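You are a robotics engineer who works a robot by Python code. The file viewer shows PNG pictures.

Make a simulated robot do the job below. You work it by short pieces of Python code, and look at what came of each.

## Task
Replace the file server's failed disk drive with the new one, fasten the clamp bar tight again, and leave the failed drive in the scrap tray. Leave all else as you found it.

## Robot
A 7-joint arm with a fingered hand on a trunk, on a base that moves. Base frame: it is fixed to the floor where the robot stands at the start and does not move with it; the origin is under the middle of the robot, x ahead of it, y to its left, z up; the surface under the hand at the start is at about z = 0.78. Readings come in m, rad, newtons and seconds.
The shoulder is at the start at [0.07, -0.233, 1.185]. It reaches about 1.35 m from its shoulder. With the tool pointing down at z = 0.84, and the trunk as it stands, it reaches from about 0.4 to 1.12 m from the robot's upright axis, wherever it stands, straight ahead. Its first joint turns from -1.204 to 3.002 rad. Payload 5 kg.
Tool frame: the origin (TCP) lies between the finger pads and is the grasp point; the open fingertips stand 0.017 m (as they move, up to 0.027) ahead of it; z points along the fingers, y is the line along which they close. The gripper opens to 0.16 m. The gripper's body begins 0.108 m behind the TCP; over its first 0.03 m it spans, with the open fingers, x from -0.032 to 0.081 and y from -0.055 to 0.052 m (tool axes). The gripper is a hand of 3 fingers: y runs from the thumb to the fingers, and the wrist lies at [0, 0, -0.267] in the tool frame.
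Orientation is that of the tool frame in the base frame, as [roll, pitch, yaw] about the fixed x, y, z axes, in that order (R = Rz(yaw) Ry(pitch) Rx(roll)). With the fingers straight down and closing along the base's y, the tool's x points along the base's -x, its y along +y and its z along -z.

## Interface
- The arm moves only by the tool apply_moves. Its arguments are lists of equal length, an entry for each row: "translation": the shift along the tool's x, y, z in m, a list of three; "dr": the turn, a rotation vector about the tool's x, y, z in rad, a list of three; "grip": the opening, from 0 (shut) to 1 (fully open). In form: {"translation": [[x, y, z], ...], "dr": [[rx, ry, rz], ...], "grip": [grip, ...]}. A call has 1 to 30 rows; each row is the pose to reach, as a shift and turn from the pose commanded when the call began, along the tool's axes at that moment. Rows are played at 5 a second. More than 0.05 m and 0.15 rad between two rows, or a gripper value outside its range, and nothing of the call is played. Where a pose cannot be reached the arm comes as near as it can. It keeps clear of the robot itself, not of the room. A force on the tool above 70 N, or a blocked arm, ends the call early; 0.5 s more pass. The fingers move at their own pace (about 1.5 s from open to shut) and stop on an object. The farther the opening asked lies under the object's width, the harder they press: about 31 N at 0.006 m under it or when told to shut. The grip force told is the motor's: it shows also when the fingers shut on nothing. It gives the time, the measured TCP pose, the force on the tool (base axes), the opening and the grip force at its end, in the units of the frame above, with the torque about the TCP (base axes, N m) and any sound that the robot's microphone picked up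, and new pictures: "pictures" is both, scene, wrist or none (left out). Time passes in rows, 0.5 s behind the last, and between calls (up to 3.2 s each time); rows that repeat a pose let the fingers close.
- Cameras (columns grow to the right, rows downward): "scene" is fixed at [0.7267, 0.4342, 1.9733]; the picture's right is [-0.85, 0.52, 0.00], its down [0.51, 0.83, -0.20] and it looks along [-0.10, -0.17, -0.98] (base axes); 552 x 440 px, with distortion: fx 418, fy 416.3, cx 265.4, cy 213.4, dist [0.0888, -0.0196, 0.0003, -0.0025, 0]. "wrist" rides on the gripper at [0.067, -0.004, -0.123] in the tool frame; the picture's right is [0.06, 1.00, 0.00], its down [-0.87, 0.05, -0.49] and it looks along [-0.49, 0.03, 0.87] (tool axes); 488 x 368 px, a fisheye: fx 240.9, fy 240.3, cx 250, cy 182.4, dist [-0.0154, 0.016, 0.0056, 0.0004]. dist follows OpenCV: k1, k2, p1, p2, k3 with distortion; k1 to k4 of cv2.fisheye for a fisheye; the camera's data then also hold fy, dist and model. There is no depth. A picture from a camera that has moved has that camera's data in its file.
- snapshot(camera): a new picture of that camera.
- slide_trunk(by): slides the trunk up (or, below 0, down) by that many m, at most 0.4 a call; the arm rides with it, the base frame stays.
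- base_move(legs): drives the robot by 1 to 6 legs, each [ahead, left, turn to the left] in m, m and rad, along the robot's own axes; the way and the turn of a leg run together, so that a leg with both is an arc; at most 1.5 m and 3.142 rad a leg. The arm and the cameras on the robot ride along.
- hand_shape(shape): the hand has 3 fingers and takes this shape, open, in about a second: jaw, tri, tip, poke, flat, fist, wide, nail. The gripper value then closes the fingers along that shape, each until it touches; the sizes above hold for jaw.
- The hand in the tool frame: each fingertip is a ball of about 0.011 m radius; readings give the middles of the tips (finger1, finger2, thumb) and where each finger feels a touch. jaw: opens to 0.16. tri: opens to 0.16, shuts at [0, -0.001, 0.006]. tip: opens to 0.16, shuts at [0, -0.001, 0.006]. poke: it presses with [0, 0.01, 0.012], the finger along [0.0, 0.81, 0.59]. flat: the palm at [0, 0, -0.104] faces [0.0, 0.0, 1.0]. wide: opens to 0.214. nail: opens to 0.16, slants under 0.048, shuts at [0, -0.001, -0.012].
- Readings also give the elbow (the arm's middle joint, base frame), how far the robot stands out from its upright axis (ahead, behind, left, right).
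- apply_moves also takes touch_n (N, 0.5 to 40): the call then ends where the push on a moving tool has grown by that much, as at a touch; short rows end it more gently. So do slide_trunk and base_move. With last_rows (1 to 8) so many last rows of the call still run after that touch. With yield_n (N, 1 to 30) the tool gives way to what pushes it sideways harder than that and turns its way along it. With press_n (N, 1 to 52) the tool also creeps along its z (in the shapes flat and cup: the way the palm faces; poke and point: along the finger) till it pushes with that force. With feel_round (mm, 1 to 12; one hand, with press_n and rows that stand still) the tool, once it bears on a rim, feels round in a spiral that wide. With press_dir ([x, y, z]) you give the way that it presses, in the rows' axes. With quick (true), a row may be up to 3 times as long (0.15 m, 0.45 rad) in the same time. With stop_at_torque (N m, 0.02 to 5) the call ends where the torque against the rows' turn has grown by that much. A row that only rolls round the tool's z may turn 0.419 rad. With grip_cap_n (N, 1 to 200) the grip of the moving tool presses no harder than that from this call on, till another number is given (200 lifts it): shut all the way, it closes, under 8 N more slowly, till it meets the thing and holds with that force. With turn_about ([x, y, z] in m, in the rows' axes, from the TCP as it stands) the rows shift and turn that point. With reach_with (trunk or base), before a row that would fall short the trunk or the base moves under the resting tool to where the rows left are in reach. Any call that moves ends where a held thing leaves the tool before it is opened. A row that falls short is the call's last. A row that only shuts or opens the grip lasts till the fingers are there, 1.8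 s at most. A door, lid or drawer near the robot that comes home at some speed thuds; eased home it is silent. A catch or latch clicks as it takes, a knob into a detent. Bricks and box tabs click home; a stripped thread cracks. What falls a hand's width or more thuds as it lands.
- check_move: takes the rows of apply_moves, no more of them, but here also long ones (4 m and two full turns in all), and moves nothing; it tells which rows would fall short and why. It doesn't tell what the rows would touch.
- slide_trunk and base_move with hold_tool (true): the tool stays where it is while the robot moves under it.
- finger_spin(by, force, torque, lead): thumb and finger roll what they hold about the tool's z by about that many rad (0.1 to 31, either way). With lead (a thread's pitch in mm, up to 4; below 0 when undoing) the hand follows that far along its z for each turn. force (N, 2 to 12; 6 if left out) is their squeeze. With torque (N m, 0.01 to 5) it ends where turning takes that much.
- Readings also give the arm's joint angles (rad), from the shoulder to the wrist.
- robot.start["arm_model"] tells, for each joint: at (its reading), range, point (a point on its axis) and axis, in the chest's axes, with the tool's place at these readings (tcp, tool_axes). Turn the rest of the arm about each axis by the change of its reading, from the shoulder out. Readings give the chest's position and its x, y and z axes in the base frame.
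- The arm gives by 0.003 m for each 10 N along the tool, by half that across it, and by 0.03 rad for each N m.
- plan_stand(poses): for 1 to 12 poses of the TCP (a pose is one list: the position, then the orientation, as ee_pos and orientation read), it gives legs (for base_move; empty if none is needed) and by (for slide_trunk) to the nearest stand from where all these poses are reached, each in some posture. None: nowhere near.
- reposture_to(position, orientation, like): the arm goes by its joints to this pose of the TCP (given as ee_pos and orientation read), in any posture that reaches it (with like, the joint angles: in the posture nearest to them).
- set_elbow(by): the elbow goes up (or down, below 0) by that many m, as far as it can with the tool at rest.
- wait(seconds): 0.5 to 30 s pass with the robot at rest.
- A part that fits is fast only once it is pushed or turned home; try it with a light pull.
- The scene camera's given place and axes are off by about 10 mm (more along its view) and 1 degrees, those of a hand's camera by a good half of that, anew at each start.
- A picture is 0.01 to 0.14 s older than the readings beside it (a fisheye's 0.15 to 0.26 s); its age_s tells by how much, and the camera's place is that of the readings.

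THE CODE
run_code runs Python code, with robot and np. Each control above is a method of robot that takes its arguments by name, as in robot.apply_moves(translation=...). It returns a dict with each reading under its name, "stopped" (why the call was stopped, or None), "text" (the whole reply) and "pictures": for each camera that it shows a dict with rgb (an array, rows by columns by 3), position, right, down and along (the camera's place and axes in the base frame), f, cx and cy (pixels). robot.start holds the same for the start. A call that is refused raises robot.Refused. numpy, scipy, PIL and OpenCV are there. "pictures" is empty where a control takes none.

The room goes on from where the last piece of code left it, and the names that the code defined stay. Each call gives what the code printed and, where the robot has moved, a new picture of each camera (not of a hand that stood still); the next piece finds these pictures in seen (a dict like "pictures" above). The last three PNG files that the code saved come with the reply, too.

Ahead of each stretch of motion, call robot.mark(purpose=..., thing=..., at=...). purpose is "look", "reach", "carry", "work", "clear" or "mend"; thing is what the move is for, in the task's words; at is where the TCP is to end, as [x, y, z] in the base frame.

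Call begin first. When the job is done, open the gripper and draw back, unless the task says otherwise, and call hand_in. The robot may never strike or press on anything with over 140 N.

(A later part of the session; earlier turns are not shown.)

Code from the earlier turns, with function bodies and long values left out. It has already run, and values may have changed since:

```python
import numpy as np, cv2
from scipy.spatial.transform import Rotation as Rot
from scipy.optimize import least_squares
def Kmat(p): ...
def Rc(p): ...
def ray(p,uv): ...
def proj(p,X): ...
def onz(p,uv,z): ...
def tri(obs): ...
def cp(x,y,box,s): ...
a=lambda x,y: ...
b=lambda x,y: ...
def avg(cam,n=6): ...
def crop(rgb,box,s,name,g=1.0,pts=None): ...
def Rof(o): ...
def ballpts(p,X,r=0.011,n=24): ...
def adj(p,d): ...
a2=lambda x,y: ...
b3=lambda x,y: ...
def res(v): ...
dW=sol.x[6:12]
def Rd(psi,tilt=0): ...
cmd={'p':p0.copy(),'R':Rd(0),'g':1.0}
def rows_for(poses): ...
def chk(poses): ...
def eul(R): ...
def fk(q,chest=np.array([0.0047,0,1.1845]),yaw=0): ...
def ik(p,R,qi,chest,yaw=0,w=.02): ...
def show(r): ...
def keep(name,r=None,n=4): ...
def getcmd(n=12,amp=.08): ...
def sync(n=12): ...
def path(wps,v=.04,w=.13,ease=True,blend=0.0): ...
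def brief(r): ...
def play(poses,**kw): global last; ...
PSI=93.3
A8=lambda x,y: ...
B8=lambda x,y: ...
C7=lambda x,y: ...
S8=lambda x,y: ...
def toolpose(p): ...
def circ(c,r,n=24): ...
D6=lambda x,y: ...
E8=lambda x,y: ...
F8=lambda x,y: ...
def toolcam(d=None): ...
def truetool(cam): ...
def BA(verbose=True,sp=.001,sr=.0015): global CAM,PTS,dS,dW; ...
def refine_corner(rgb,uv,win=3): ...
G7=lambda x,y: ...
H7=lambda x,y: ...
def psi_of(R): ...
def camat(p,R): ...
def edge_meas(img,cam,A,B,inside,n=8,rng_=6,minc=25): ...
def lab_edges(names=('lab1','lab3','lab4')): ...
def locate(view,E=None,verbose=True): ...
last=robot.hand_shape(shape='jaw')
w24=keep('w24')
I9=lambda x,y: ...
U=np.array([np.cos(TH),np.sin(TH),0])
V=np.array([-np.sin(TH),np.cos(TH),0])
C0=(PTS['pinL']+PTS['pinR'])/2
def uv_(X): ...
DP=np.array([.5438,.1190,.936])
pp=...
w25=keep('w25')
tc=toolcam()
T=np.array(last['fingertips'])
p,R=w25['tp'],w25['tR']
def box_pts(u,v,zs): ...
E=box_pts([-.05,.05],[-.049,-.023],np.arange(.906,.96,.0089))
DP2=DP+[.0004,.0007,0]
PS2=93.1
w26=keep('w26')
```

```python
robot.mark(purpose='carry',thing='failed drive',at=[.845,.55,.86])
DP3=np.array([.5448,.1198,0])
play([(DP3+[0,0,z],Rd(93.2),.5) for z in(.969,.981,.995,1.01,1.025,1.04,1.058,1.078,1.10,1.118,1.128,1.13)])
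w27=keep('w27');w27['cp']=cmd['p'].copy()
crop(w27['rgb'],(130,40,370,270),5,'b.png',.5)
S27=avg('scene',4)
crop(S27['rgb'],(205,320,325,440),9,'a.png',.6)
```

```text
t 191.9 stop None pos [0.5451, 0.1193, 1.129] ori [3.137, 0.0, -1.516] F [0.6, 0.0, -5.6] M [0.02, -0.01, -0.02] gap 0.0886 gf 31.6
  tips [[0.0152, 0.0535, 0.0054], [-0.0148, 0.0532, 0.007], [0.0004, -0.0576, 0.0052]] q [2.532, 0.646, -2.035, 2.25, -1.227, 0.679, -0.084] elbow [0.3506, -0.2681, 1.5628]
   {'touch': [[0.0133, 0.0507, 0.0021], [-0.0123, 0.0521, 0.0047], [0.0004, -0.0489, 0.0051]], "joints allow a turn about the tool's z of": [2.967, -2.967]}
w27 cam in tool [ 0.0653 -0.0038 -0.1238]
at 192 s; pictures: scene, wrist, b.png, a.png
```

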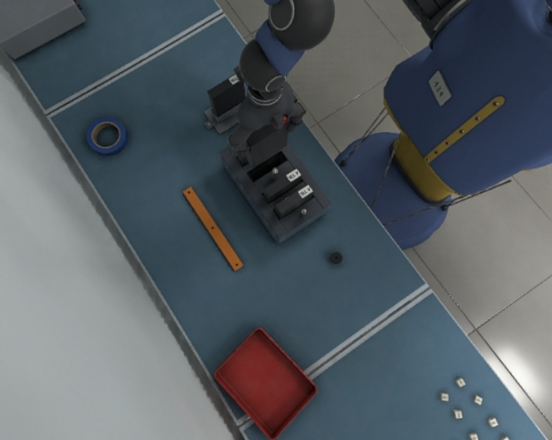

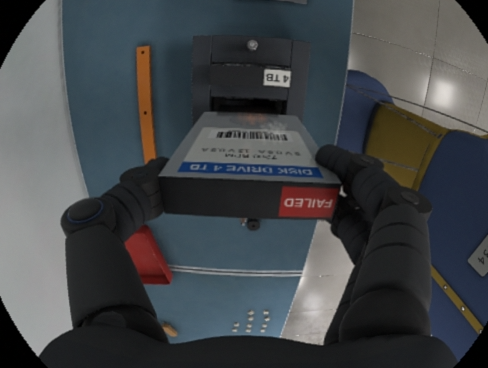

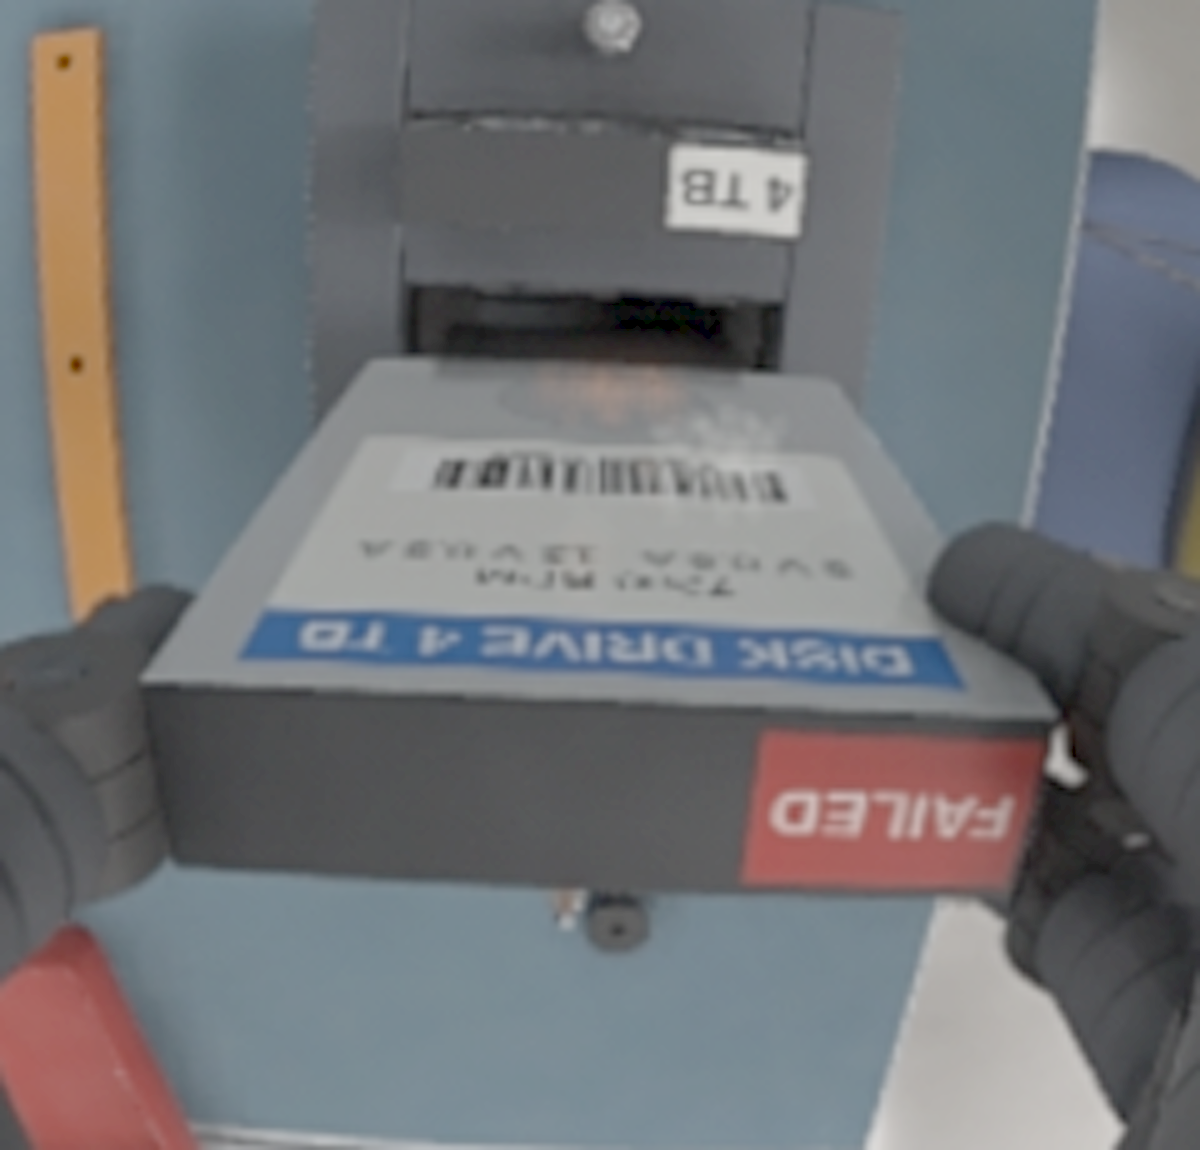

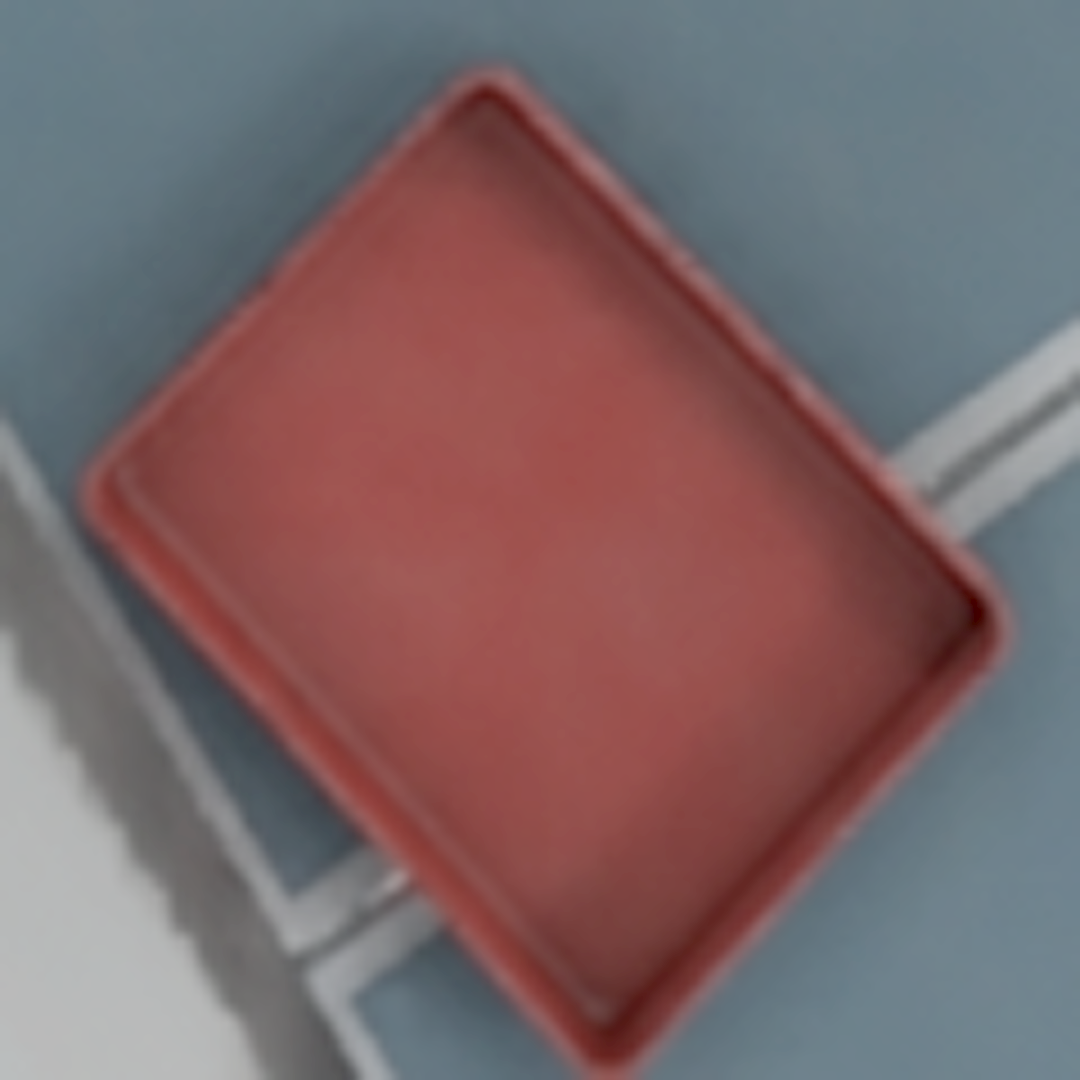

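```python
J5=lambda x,y:cp(x,y,(130,40),5)
def drive_in_hand(uv,L=None):
    # corners: top face (camera side thumb, camera side fingers, far thumb), bottom (camera side thumb, fingers)
    def model(x):
        Lx=L or x[6]
        P=np.array([[.013,-.05,0],[.013,.05,0],[-.013,-.05,0],[.013,-.05,Lx],[.013,.05,Lx]])
        return P@Rot.from_rotvec(x[3:6]).as_matrix().T+x[:3]
    s=least_squares(lambda x:np.r_[(proj(tc,model(x))-uv).ravel()/.3,(x[6]-.147)/.02],[0,0,-.023,0,0,0,.147],x_scale=.001)
    print('top centre',s.x[:3],'rot deg',np.degrees(s.x[3:6]),'L',s.x[6],'res',(s.fun[:-1]*.3).round(1));return s.x
uvF=np.array([J5(143,682),J5(1058,719),J5(173,861),J5(372,358),J5(833,376)])
xF=drive_in_hand(uvF);xF=drive_in_hand(uvF,.147)
Sc=CAM['S'];T9=lambda x,y:cp(x,y,(205,320),9)
rim=onz(Sc,[T9(492,52),T9(70,497),T9(607,1098),T9(1028,628)],.822);print('rim',rim,np.linalg.norm(rim-np.roll(rim,1,0),axis=1),rim.mean(0))
fl=onz(Sc,[T9(487,100),T9(115,480),T9(605,1025),T9(975,612)],.784);print('floor',fl,np.linalg.norm(fl-np.roll(fl,1,0),axis=1),fl.mean(0))
print('back edge',onz(Sc,[T9(0,420),T9(290,950),a2(95,232)],.78),'band edge',onz(Sc,[T9(0,635),T9(255,1040)],.78))
print('rim nR tri',tri([(Sc,T9(492,60)),(adj(w27,dW),J5(78,922))]))
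for nm,u,x in(('thumb knuckle',(60,216),.012),('finger knuckle',(432,203),.027)):
    d=ray(tc,u);print(nm,tc['position']+d*(x-tc['position'][0])/d[0])
```

```text
top centre [-0.0003  0.0016 -0.0213] rot deg [-0.1798  1.7107 -0.2477] L 0.14445142145806864 res [-0.1 -0.9 -0.4 -0.2  0.4  1.3 -0.  -0.5  0.2  0.4]
top centre [-0.0003  0.0016 -0.0214] rot deg [-0.1904  1.4654 -0.2386] L 0.147 res [-0.2 -0.9 -0.3 -0.2  0.3  1.3  0.4 -0.6 -0.2  0.3]
rim [[0.7739 0.4649 0.822 ]
 [0.938  0.5072 0.822 ]
 [0.8853 0.7156 0.822 ]
 [0.723  0.6757 0.822 ]] [0.2169 0.1695 0.215  0.1671] [0.8301 0.5908 0.822 ]
floor [[0.7838 0.4771 0.784 ]
 [0.9315 0.5124 0.784 ]
 [0.8816 0.7091 0.784 ]
 [0.7339 0.6724 0.784 ]] [0.2015 0.1519 0.2029 0.1523] [0.8327 0.5928 0.784 ]
back edge [[ 0.9532  0.4806  0.78  ]
 [ 0.9495  0.6474  0.78  ]
 [ 1.0047 -0.3887  0.78  ]] band edge [[0.981  0.532  0.78  ]
 [0.9693 0.662  0.78  ]]
rim nR tri (array([0.7805, 0.4655, 0.7919]), [array([-1.8,  0.1]), array([1.6, 0.9])])
thumb knuckle [ 0.012  -0.0859 -0.0644]
finger knuckle [ 0.027   0.081  -0.0624]
at 192 s; pictures: none, as the robot has not moved
```

```python
TC=np.array([.8315,.592,0]);HD=97.;dirv=np.array([np.cos(np.radians(HD)),np.sin(np.radians(HD)),0])
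Pt=np.array([.0155,.0016,.125]);PIV=TC+.072*dirv
def bypivot(P,psi,t):
    R=Rd(psi,-t);return (np.array(P)-R@Pt,R,.5)
wp=[bypivot([.66,.27,1.015],94,3),bypivot([.78,.52,.96],96,22),bypivot(PIV+[0,0,.87],HD,42)]
ppA=path(wp,v=.04,w=.1,blend=1.2);print(len(ppA));chk(ppA)
fin=bypivot(PIV+[0,0,.784],HD,58);print(fin[0]);chk(ppA+[fin])
q=np.array(last['joint angles']);ch=np.array(last['chest position'])
for p,R,g in ppA[::2]+[fin]:
    q,e,el=ik(p,R,q,ch);print(p,'bottom',p+R@Pt,'q',q.round(2),round(e,2),'elbow',el,'wrist',p-.267*R[:,2])
```

```text
17
every row is in reach
fingertips at the last pose, as now bent (base frame): [[0.781, 0.578, 0.957], [0.779, 0.601, 0.976], [0.89, 0.602, 0.967]]
[0.8362 0.5666 0.8634]
every row is in reach
fingertips at the last pose, as now bent (base frame): [[0.783, 0.557, 0.846], [0.782, 0.573, 0.871], [0.893, 0.577, 0.859]]
[0.5573 0.1369 1.1311] bottom [0.5565 0.122  1.0061] q [ 2.51  0.61 -2.04  2.21 -1.2   0.67 -0.09] 0.0 elbow [ 0.3629 -0.2559  1.5652] wrist [0.5574 0.1354 1.3981]
[0.6027 0.1991 1.1353] bottom [0.6018 0.1868 1.0099] q [ 2.46  0.5  -2.03  2.08 -1.16  0.68 -0.08] 0.0 elbow [ 0.4013 -0.1975  1.5744] wrist [0.6031 0.1922 1.4022]
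[0.6476 0.2614 1.1381] bottom [0.6467 0.2517 1.0125] q [ 2.42  0.38 -2.03  1.94 -1.12  0.69 -0.09] 0.0 elbow [ 0.4342 -0.1371  1.5772] wrist [0.6485 0.249  1.4048]
[0.6883 0.3251 1.1276] bottom [0.6866 0.3252 1.0017] q [ 2.33  0.31 -2.    1.82 -1.08  0.68 -0.09] 0.0 elbow [ 0.4727 -0.1014  1.5531] wrist [0.6912 0.2918 1.3925]
[0.7266 0.3895 1.1095] bottom [0.7236 0.4024 0.9842] q [ 2.23  0.27 -1.95  1.7  -1.03  0.65 -0.1 ] 0.0 elbow [ 0.5128 -0.0734  1.5143] wrist [0.7323 0.3295 1.3696]
[0.7647 0.4538 1.0909] bottom [0.7604 0.4793 0.9676] q [ 2.12  0.21 -1.9   1.57 -0.99  0.62 -0.13] 0.0 elbow [ 0.5483 -0.0414  1.471 ] wrist [0.7734 0.3677 1.3435]
[0.7958 0.5117 1.0561] bottom [0.7896 0.5534 0.9374] q [ 1.99  0.18 -1.83  1.48 -0.93  0.56 -0.16] 0.0 elbow [ 0.5838 -0.0254  1.4055] wrist [0.809  0.3928 1.2948]
[0.8196 0.5628 1.0037] bottom [0.8107 0.6239 0.8939] q [ 1.81  0.18 -1.73  1.41 -0.86  0.48 -0.23] 0.0 elbow [ 0.6142 -0.0225  1.3135] wrist [0.8383 0.4055 1.2187]
[0.8331 0.5921 0.9733] bottom [0.8227 0.6635 0.87  ] q [ 1.7   0.16 -1.67  1.35 -0.82  0.44 -0.3 ] 0.0 elbow [ 0.6252 -0.0148  1.2562] wrist [0.8549 0.4147 1.1717]
[0.8362 0.5666 0.8634] bottom [0.8227 0.6635 0.784 ] q [ 1.39  0.29 -1.53  1.38 -0.67  0.4  -0.5 ] 0.0 elbow [ 0.6101 -0.0835  1.0912] wrist [0.8638 0.3419 1.0049]
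at 192 s; pictures: scene, wrist
```

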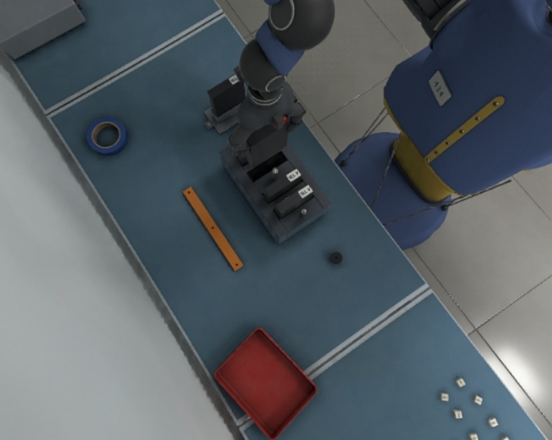

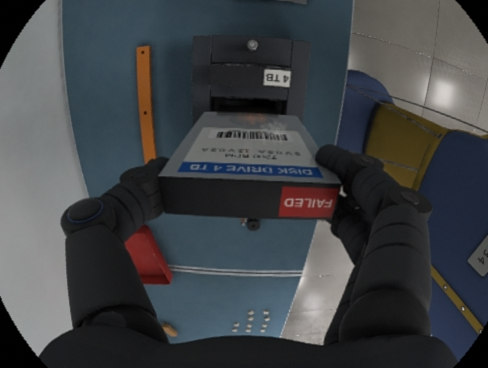

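```python
robot.mark(purpose='carry',thing='failed drive',at=fin[0].tolist())
play(ppA+[ppA[-1]])
w28=keep('w28');w28['cp']=cmd['p'].copy()
Wc=adj(w28,dW)
crop(w28['rgb'],(60,0,430,300),3,'b.png',.5,np.r_[proj(Wc,rim),proj(Wc,fl),proj(tc,[[.0127,-.0484,-.0214],[.0155,-.0484,.125],[.0155,.0516,.125]])])
```

```text
t 195.9 stop None pos [0.8333, 0.5922, 0.9719] ori [3.133, 0.725, -1.451] F [-0.1, 0.0, -6.6] M [-0.15, -0.02, 0.01] gap 0.0885 gf 30.9
  tips [[0.0152, 0.0535, 0.0054], [-0.0148, 0.0532, 0.007], [0.0004, -0.0576, 0.0052]] q [1.813, 0.155, -1.852, 1.395, -0.628, 0.515, -0.164] elbow [0.617, -0.0101, 1.3122]
   {'touch': [[0.0131, 0.0509, 0.0023], [-0.0131, 0.0524, 0.0048], [-0.0006, -0.0492, 0.0046]], "joints allow a turn about the tool's z of": [3.665, -3.316]}
w28 cam in tool [ 0.0671 -0.0039 -0.1237]
at 196 s; pictures: scene, wrist, b.png
```

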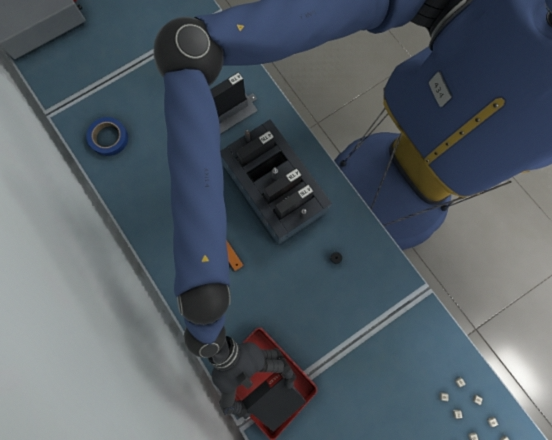

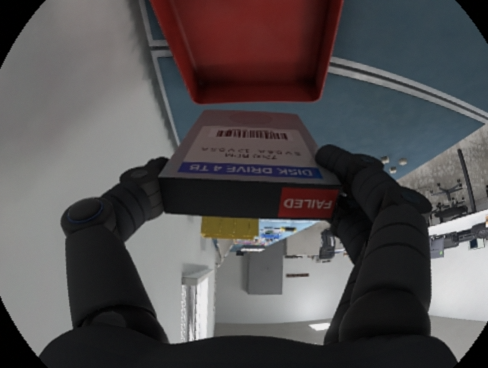

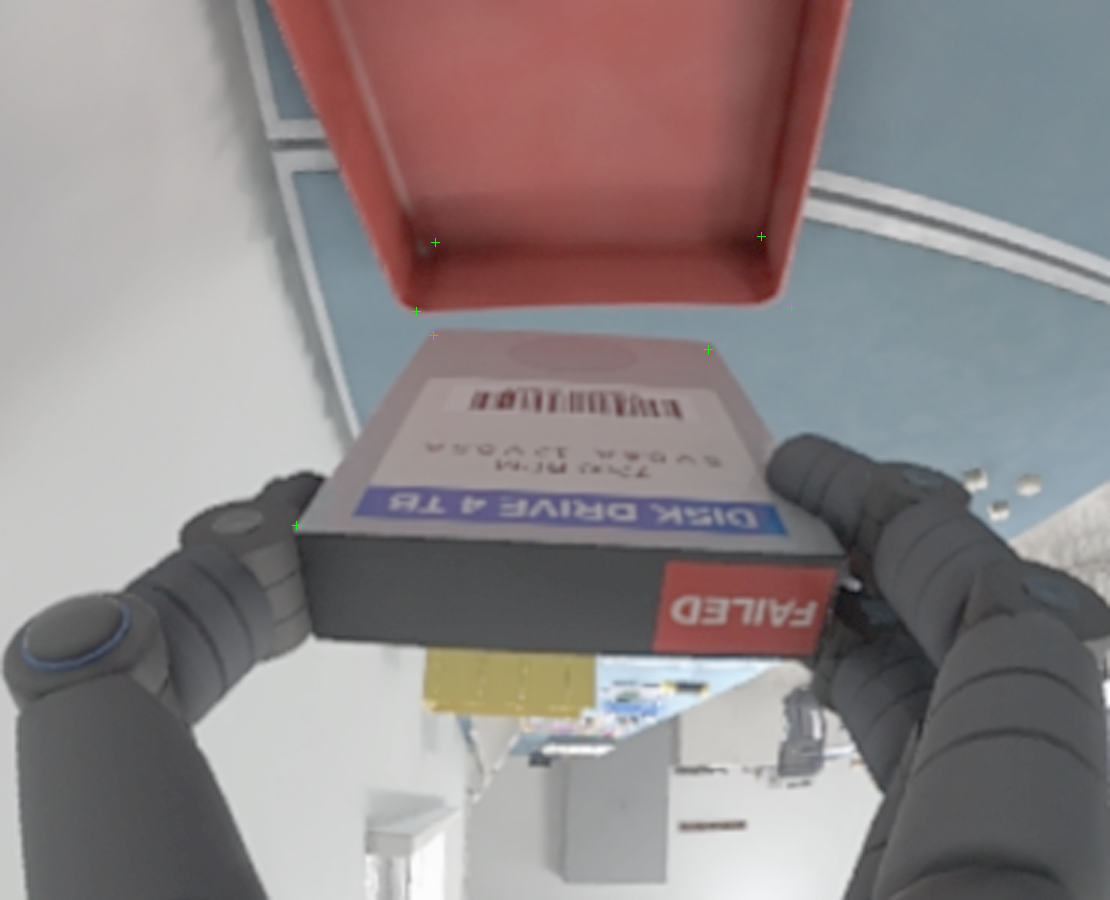

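```python
PIV=PIV+[.002,0,0]
ppB=path([bypivot(PIV+[0,0,.803],HD,60)],v=.018,w=.07);print(len(ppB))
play(ppB)
assert last['stopped'] is None
play([bypivot(PIV+[0,0,z],HD,60) for z in(.799,.795,.792,.789,.787,.785,.783,.781,.779,.777)],touch_n=2.5)
w29=keep('w29');w29['cp']=cmd['p'].copy()
print('pivot',cmd['p']+cmd['R']@Pt)
crop(w29['rgb'],(60,0,430,300),3,'b.png',.5)
crop(avg('scene',3)['rgb'],(185,300,325,440),7,'a.png',.6)
```

```text
7
t 197.7 stop None pos [0.8378, 0.5621, 0.877] ori [3.135, 1.043, -1.453] F [-0.6, 0.0, -5.3] M [-0.32, -0.04, 0.01] gap 0.0882 gf 30.6
  tips [[0.0152, 0.0535, 0.0054], [-0.0148, 0.0532, 0.007], [0.0004, -0.0576, 0.0052]] q [1.553, 0.302, -1.808, 1.433, -0.358, 0.483, -0.295] elbow [0.6162, -0.0899, 1.1753]
   {'touch': [[0.013, 0.0514, 0.0025], [-0.0133, 0.0517, 0.0042], [-0.0007, -0.0492, 0.004]], "joints allow a turn about the tool's z of": [3.84, -3.142]}
t 199.4 stop stopped in row 6: the force on the tool changed by as much as was asked; the commanded pose now lies on the row's line, as far along as the tool got pos [0.8376, 0.5631, 0.8639] ori [3.135, 1.047, -1.456] F [0.3, 0.8, -4.3] M [-0.16, -0.12, -0.04] gap 0.0881 gf 31.4
  tips [[0.0152, 0.0535, 0.0054], [-0.0148, 0.0532, 0.007], [-0.0003, -0.0573, 0.0055]] q [1.545, 0.298, -1.829, 1.424, -0.326, 0.489, -0.295] elbow [0.6171, -0.0868, 1.1653]
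   {'touch': [[0.0132, 0.0519, 0.0031], [-0.0132, 0.052, 0.0042], [0.0001, -0.0484, 0.005]], "joints allow a turn about the tool's z of": [3.84, -3.142], 'stopped in row 6': "the force on the tool changed by as much as was asked; the commanded pose now lies on the row's line, as far along as the tool got"}
cmd [0.8384 0.5631 0.863 ] dp [-0.1373 -0.8028 10.0555] dR deg [-0.0116  0.1639 -0.3127] fit 0.00044 meas-cmd [-0.8244 -0.0015  0.9211]
w29 cam in tool [ 0.0655 -0.0037 -0.1225]
pivot [0.8249 0.6627 0.7871]
at 199 s; pictures: scene, wrist, b.png, a.png
```

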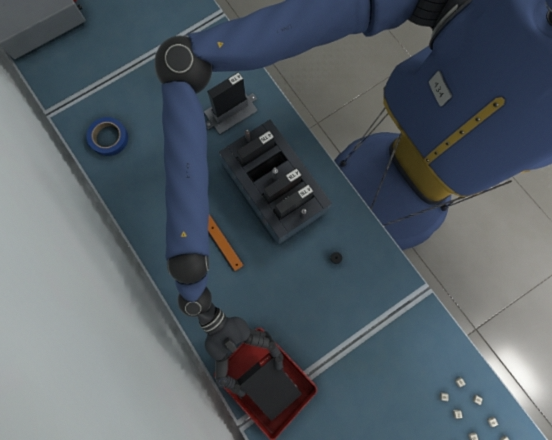

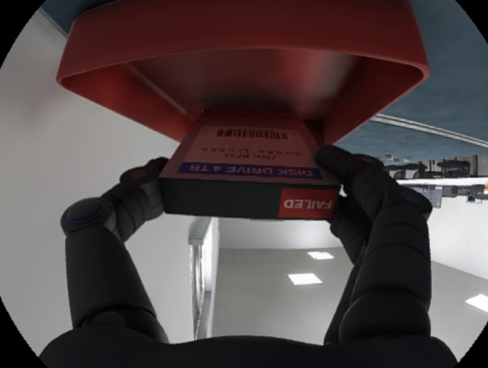

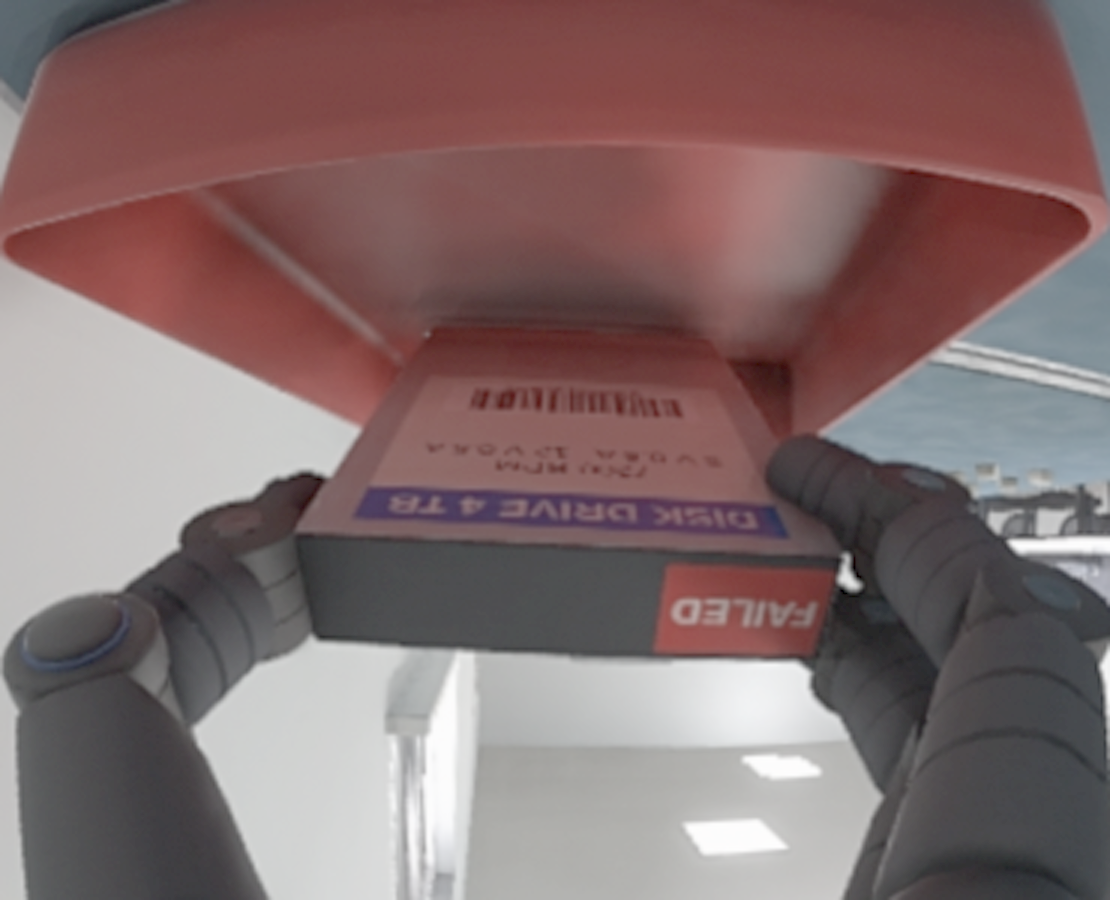

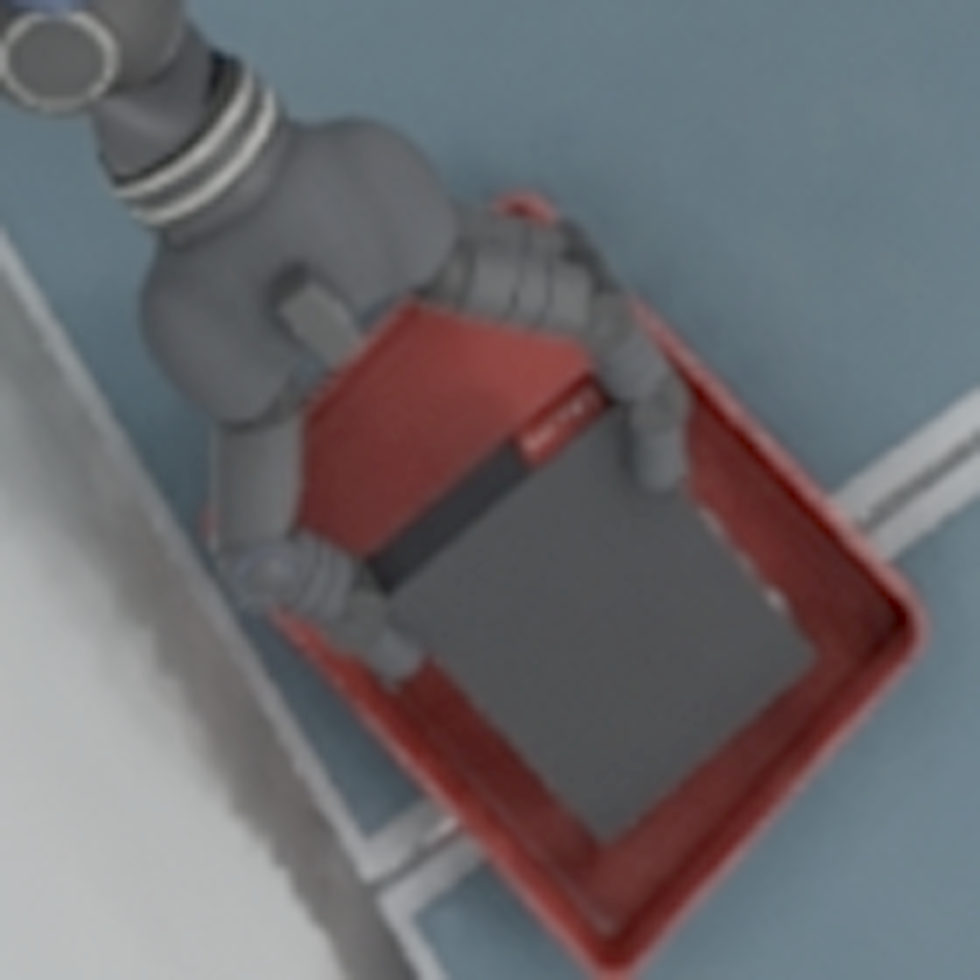

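```python
PV=cmd['p']+cmd['R']@Pt+[0,0,.0003]
pp=[bypivot(PV,HD,t) for t in(61.5,63.5,65.5,67.5,69)];chk(pp)
play(pp,touch_n=7)
w30=keep('w30');w30['cp']=cmd['p'].copy()
crop(w30['rgb'],(60,0,430,300),3,'b.png',.5)
```

```text
every row is in reach
fingertips at the last pose, as now bent (base frame): [[0.787, 0.546, 0.83], [0.786, 0.558, 0.858], [0.896, 0.564, 0.845]]
t 200.8 stop None pos [0.8402, 0.5525, 0.8469] ori [-3.141, 1.205, -1.442] F [-0.3, -0.2, -2.3] M [-0.07, -0.14, -0.01] gap 0.0881 gf 31.3
  tips [[0.0152, 0.0535, 0.0054], [-0.0148, 0.0532, 0.007], [-0.0003, -0.0573, 0.0055]] q [1.438, 0.339, -1.787, 1.403, -0.215, 0.546, -0.349] elbow [0.6074, -0.1093, 1.1104]
   {'touch': [[0.0132, 0.0514, 0.0026], [-0.0126, 0.0518, 0.0047], [-0.0001, -0.0489, 0.0053]], "joints allow a turn about the tool's z of": [4.014, -3.142]}
cmd [0.84   0.5526 0.8466] dp [-0.049  -0.0337 -0.07  ] dR deg [-0.0661  0.0705  0.0149] fit 0.00042 meas-cmd [ 0.2015 -0.0666  0.3291]
w30 cam in tool [ 0.0657 -0.0031 -0.121 ]
at 201 s; pictures: scene, wrist, b.png
```

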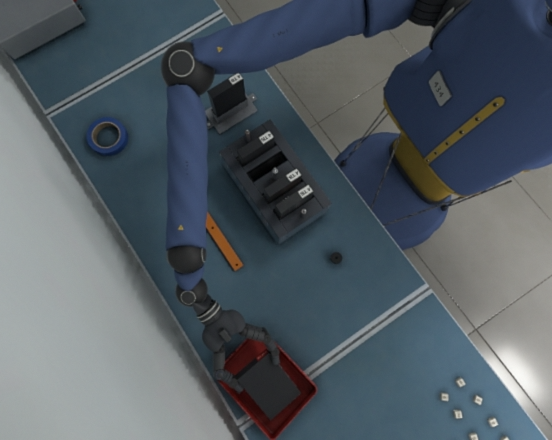

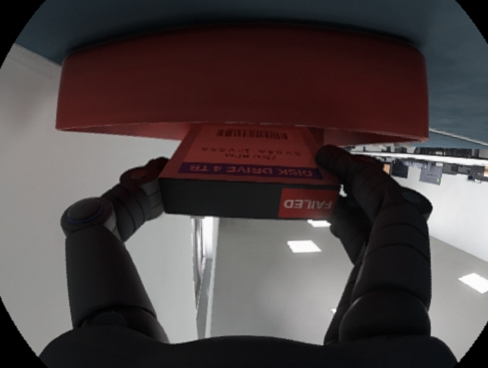

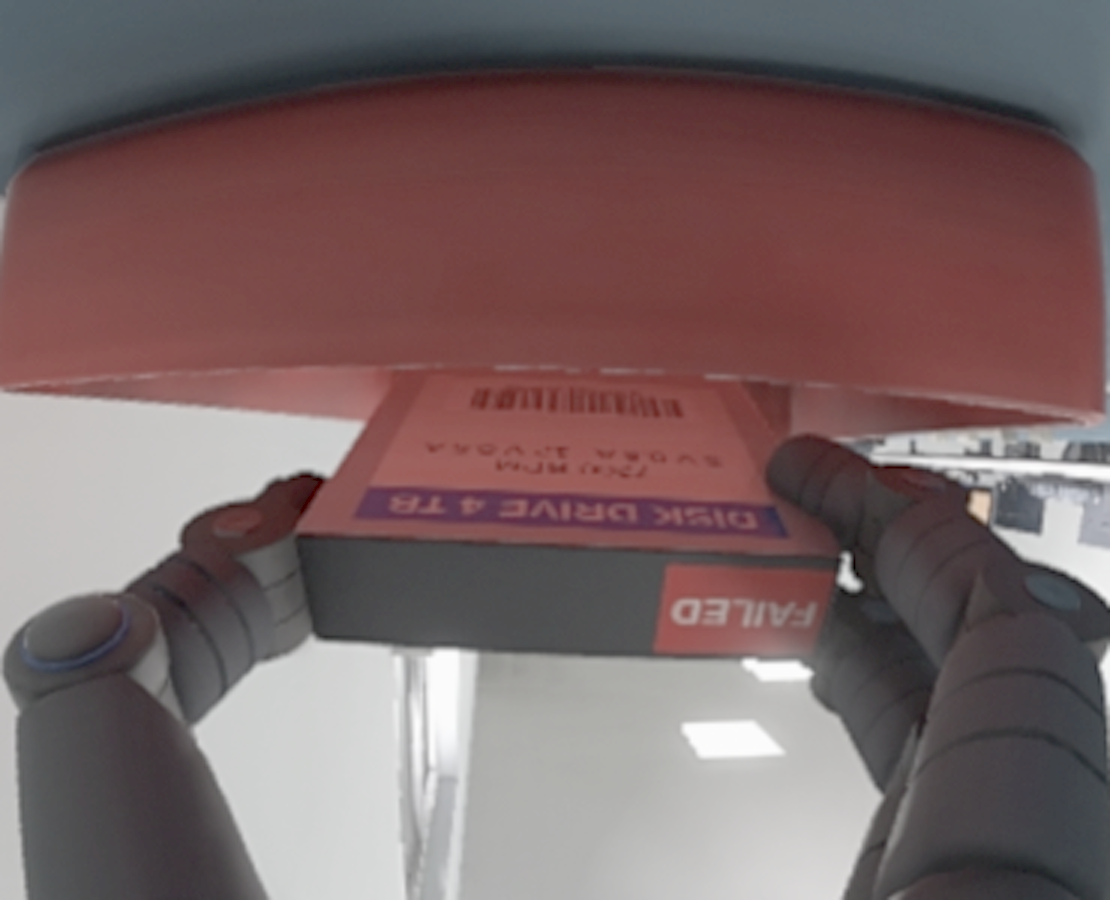

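```python
robot.mark(purpose='clear',thing='failed drive',at=[.83,.53,.93])
p_,R_=cmd['p'].copy(),cmd['R'].copy()
play([(p_,R_,g) for g in(.56,.59,.62,.65,.70)]+[(p_+[0,0,.006],R_,.72),(p_+[-.002,-.002,.025],Rd(HD,-66),.73),(p_+[-.006,-.008,.055],Rd(HD,-60),.74),(p_+[-.012,-.018,.085],Rd(HD,-53),.75)])
crop(avg('scene',3)['rgb'],(185,300,325,440),7,'a.png',.6)
```

```text
t 203.9 stop None pos [0.8282, 0.533, 0.9282] ori [-3.129, 0.917, -1.438] F [-0.9, -0.3, -5.8] M [-0.28, -0.28, 0.01] gap 0.1263 gf 0.0
  tips [[0.0153, 0.074, 0.0065], [-0.0143, 0.0736, 0.0059], [0.0, -0.0719, 0.0052]] q [1.688, 0.328, -1.838, 1.513, -0.457, 0.469, -0.234] elbow [0.6107, -0.1025, 1.2417]
   {'touch': [[0.0124, 0.0706, 0.0033], [-0.0132, 0.0711, 0.0039], None], "joints allow a turn about the tool's z of": [3.665, -3.316]}
at 204 s; pictures: scene, wrist, a.png
```

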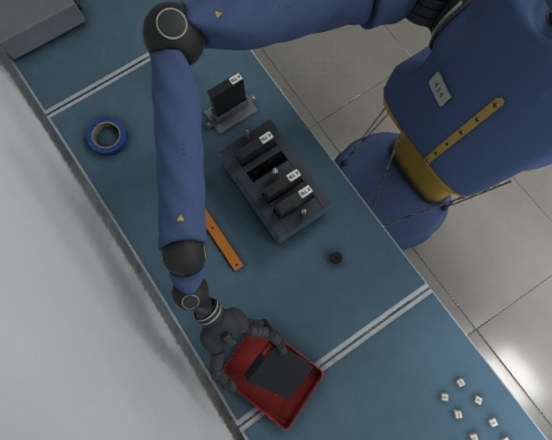

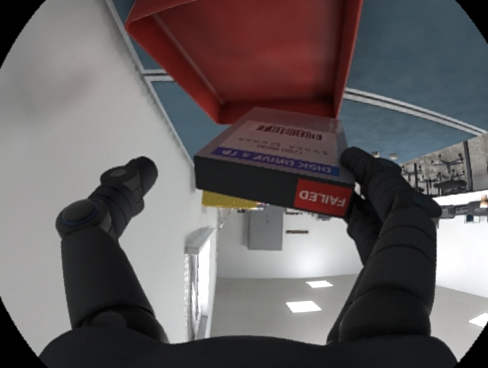

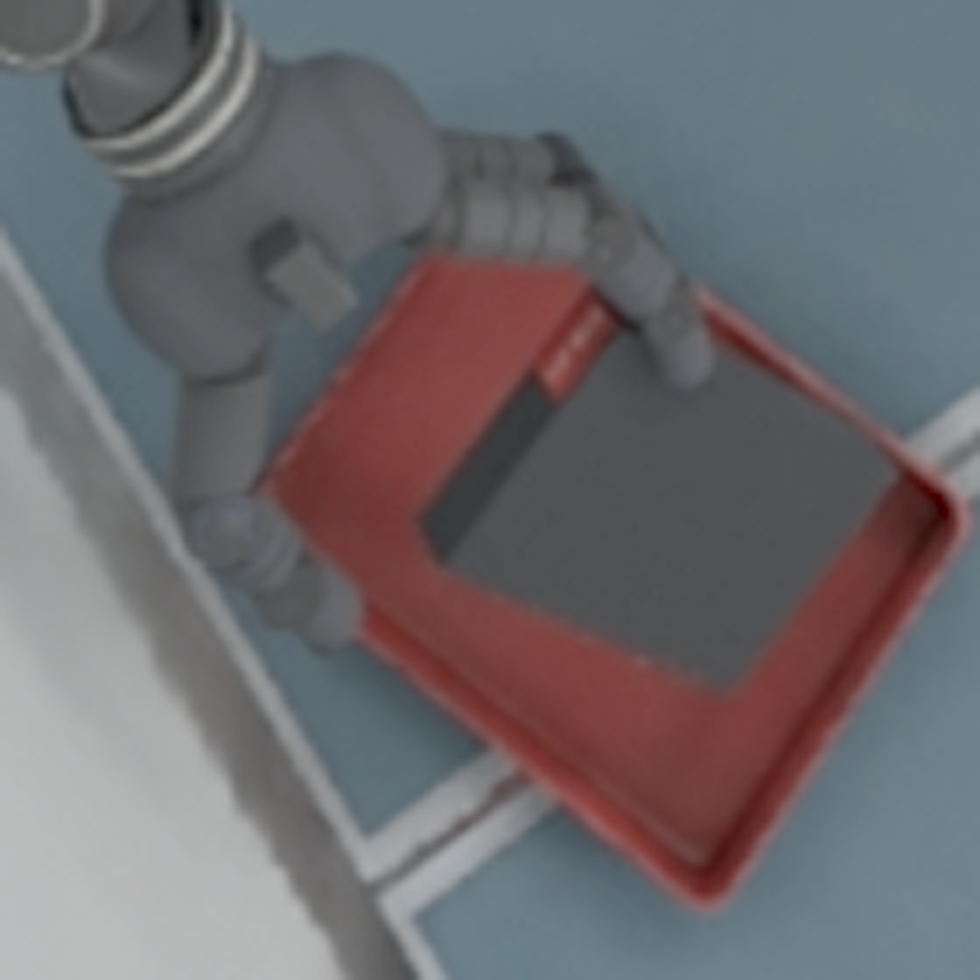

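```python
w31=keep('w31');w31['cp']=cmd['p'].copy();S31=avg('scene',3)
crop(w31['rgb'],(170,90,400,240),6,'b.png',.45)
crop(S31['rgb'],(205,320,335,440),9,'a.png',.6)
crop(w31['rgb'],(100,0,400,160),4,'c.png',.5)
```

```text
w31 cam in tool [ 0.0642 -0.0036 -0.1227]
at 204 s; pictures: b.png, a.png, c.png
```

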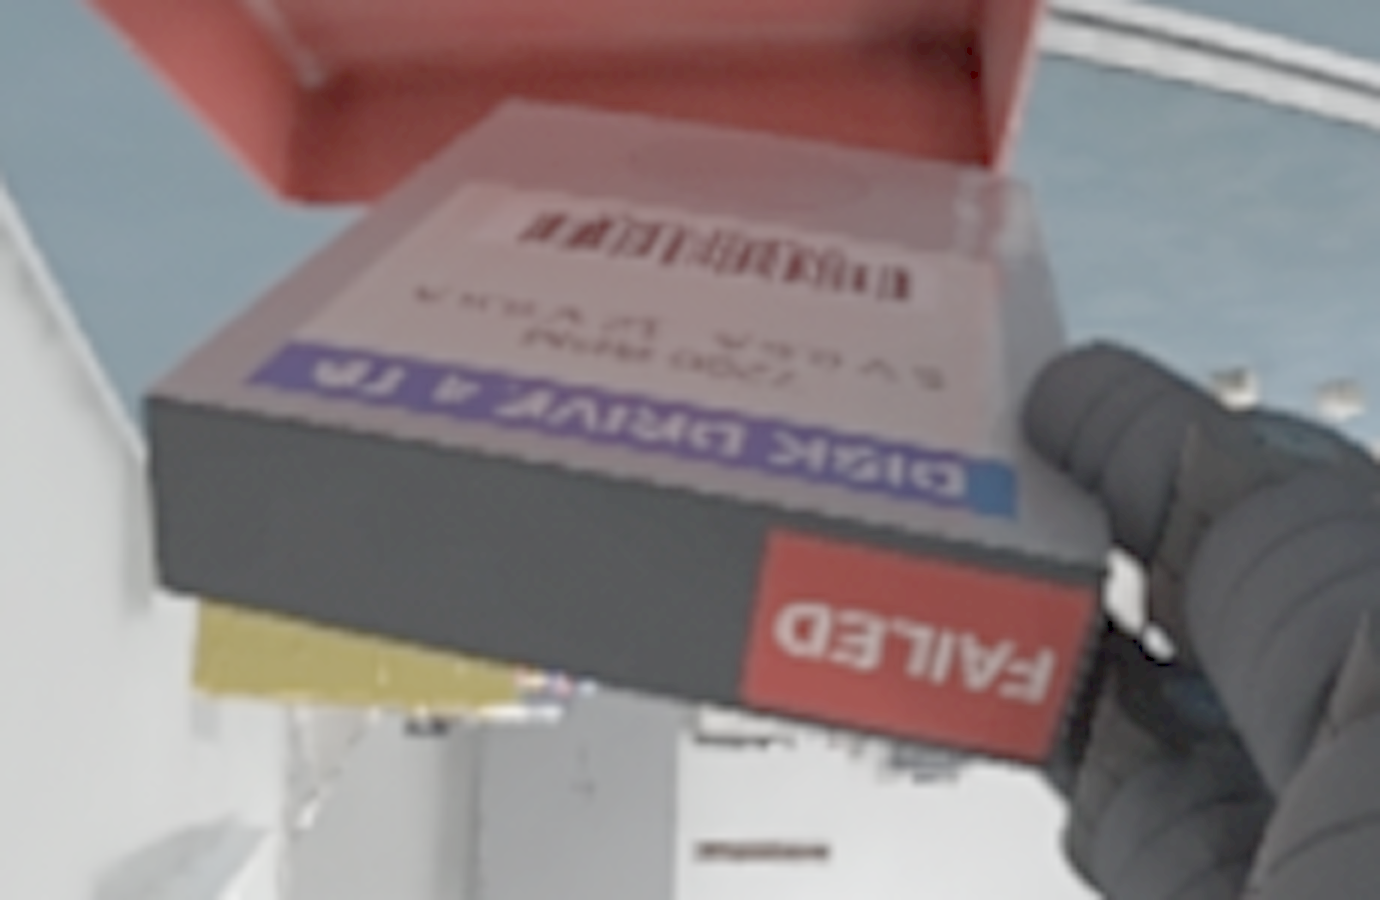

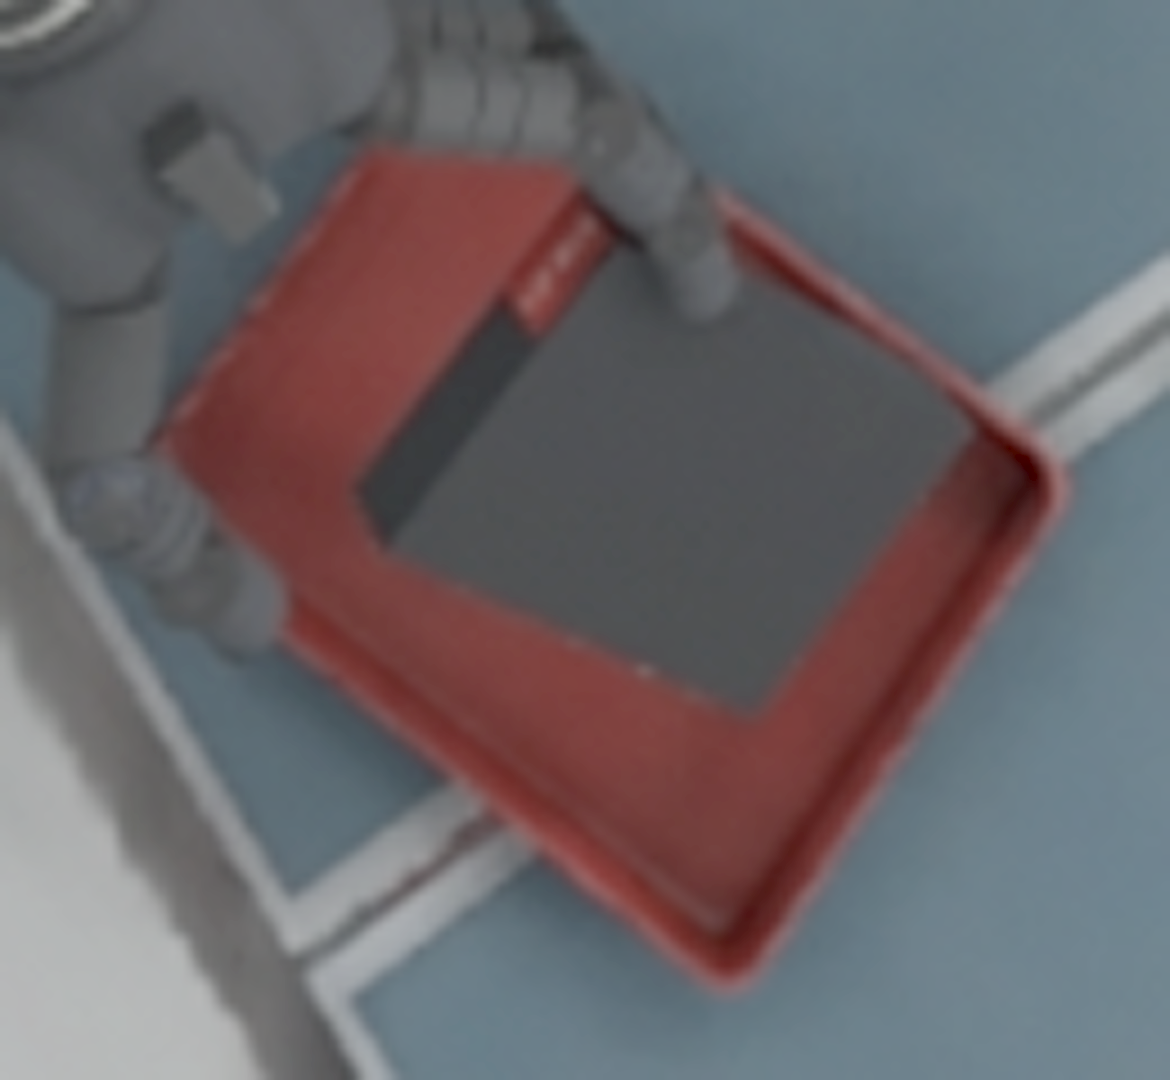

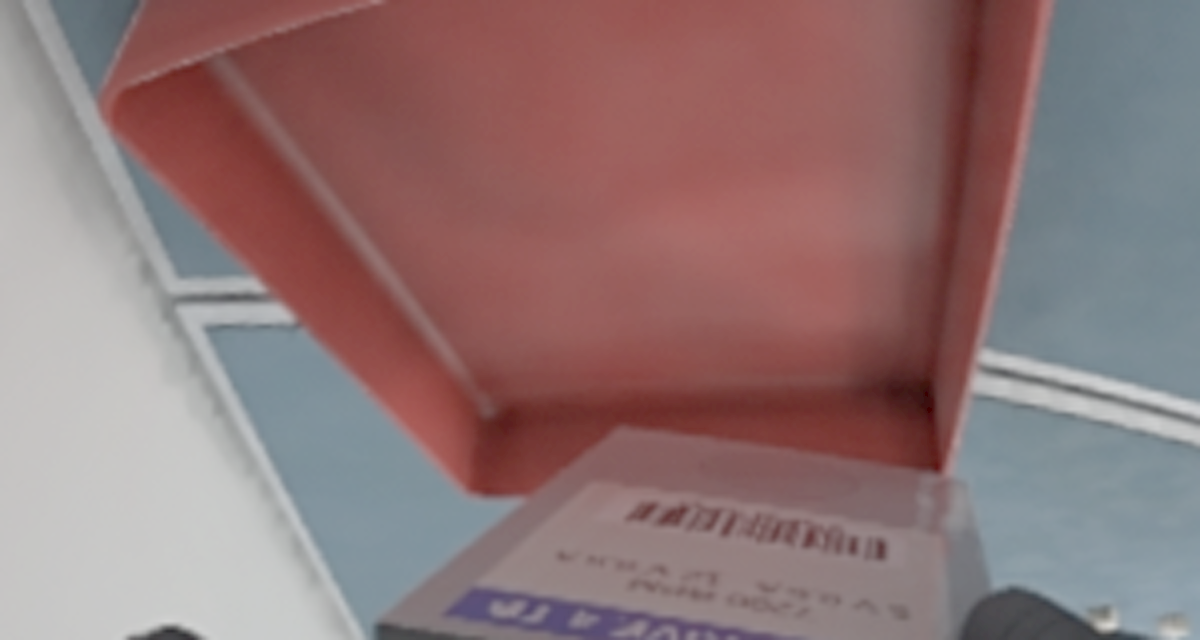

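```python
K6=lambda x,y:cp(x,y,(170,90),6)
xD=drive_in_hand(np.array([K6(146,395),K6(1110,570),K6(160,586),K6(510,99),K6(1030,180)]),.147)
DC=np.array([[sx*.013,sy*.05,z] for z in(0,.147) for sx in(1,-1) for sy in(-1,1)])
def dcorn(x,p,R):return p+(DC@Rot.from_rotvec(x[3:6]).as_matrix().T+x[:3])@R.T
p31,R31=np.array(last['ee_pos']),Rof(last['orientation'])
print(dcorn(xD,p31,R31))
for z in(.818,):
    r2=onz(Sc,[T9(140,450),T9(735,1003),T9(1080,478)],z);print(r2)
    c=(r2[0]+r2[2])/2;print('centre',c,'heading',np.degrees(np.arctan2(*(r2[1]-r2[0])[1::-1])),'was',onz(Sc,[T9(492,52),T9(70,497),T9(607,1098),T9(1028,628)],z).mean(0))
print('rim z',tri([(Sc,T9(148,448)),(adj(w31,dW),cp(100,105,(100,0),4))]),tri([(Sc,T9(733,992)),(adj(w31,dW),cp(470,495,(100,0),4))]))
print('floor z',tri([(Sc,T9(725,935)),(adj(w31,dW),cp(490,410,(100,0),4))]))
print('drive in scene',proj(Sc,dcorn(xD,p31,R31)),T9(385,548),T9(757,718),T9(978,432))
```

```text
top centre [-0.001   0.0135 -0.005 ] rot deg [-16.6385   2.6521   0.2113] L 0.147 res [ 0.  -0.9 -0.2 -0.   0.1  1.2  0.6 -0.2 -0.5 -0. ]
[[0.8626 0.5365 0.9133]
 [0.7701 0.5028 0.9307]
 [0.8604 0.5531 0.9331]
 [0.7678 0.5194 0.9506]
 [0.8084 0.6383 0.8221]
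 [0.7158 0.6046 0.8396]
 [0.8061 0.6549 0.842 ]
 [0.7136 0.6212 0.8595]]
[[0.9157 0.5069 0.818 ]
 [0.8437 0.7149 0.818 ]
 [0.689  0.6511 0.818 ]]
centre [0.8023 0.579  0.818 ] heading 109.09450679723915 was [0.8304 0.5914 0.818 ]
rim z (array([0.9141, 0.5045, 0.8381]), [array([-1.7,  0.2]), array([6., 1.])]) (array([0.846 , 0.7118, 0.8209]), [array([-1.2,  0.9]), array([ 2.5, -0.1])])
floor z (array([0.8428, 0.7063, 0.7885]), [array([-0.9,  0.7]), array([ 1.8, -0.1])])
drive in scene [[241.4069 374.6726]
 [267.779  340.9958]
 [245.323  382.1982]
 [272.3068 347.6795]
 [282.2982 394.1975]
 [306.7385 362.8024]
 [286.8509 401.6792]
 [311.8217 369.5484]] (247.33333333333334, 380.44444444444446) (288.6666666666667, 399.3333333333333) (313.22222222222223, 367.55555555555554)
at 204 s; pictures: none, as the robot has not moved
```

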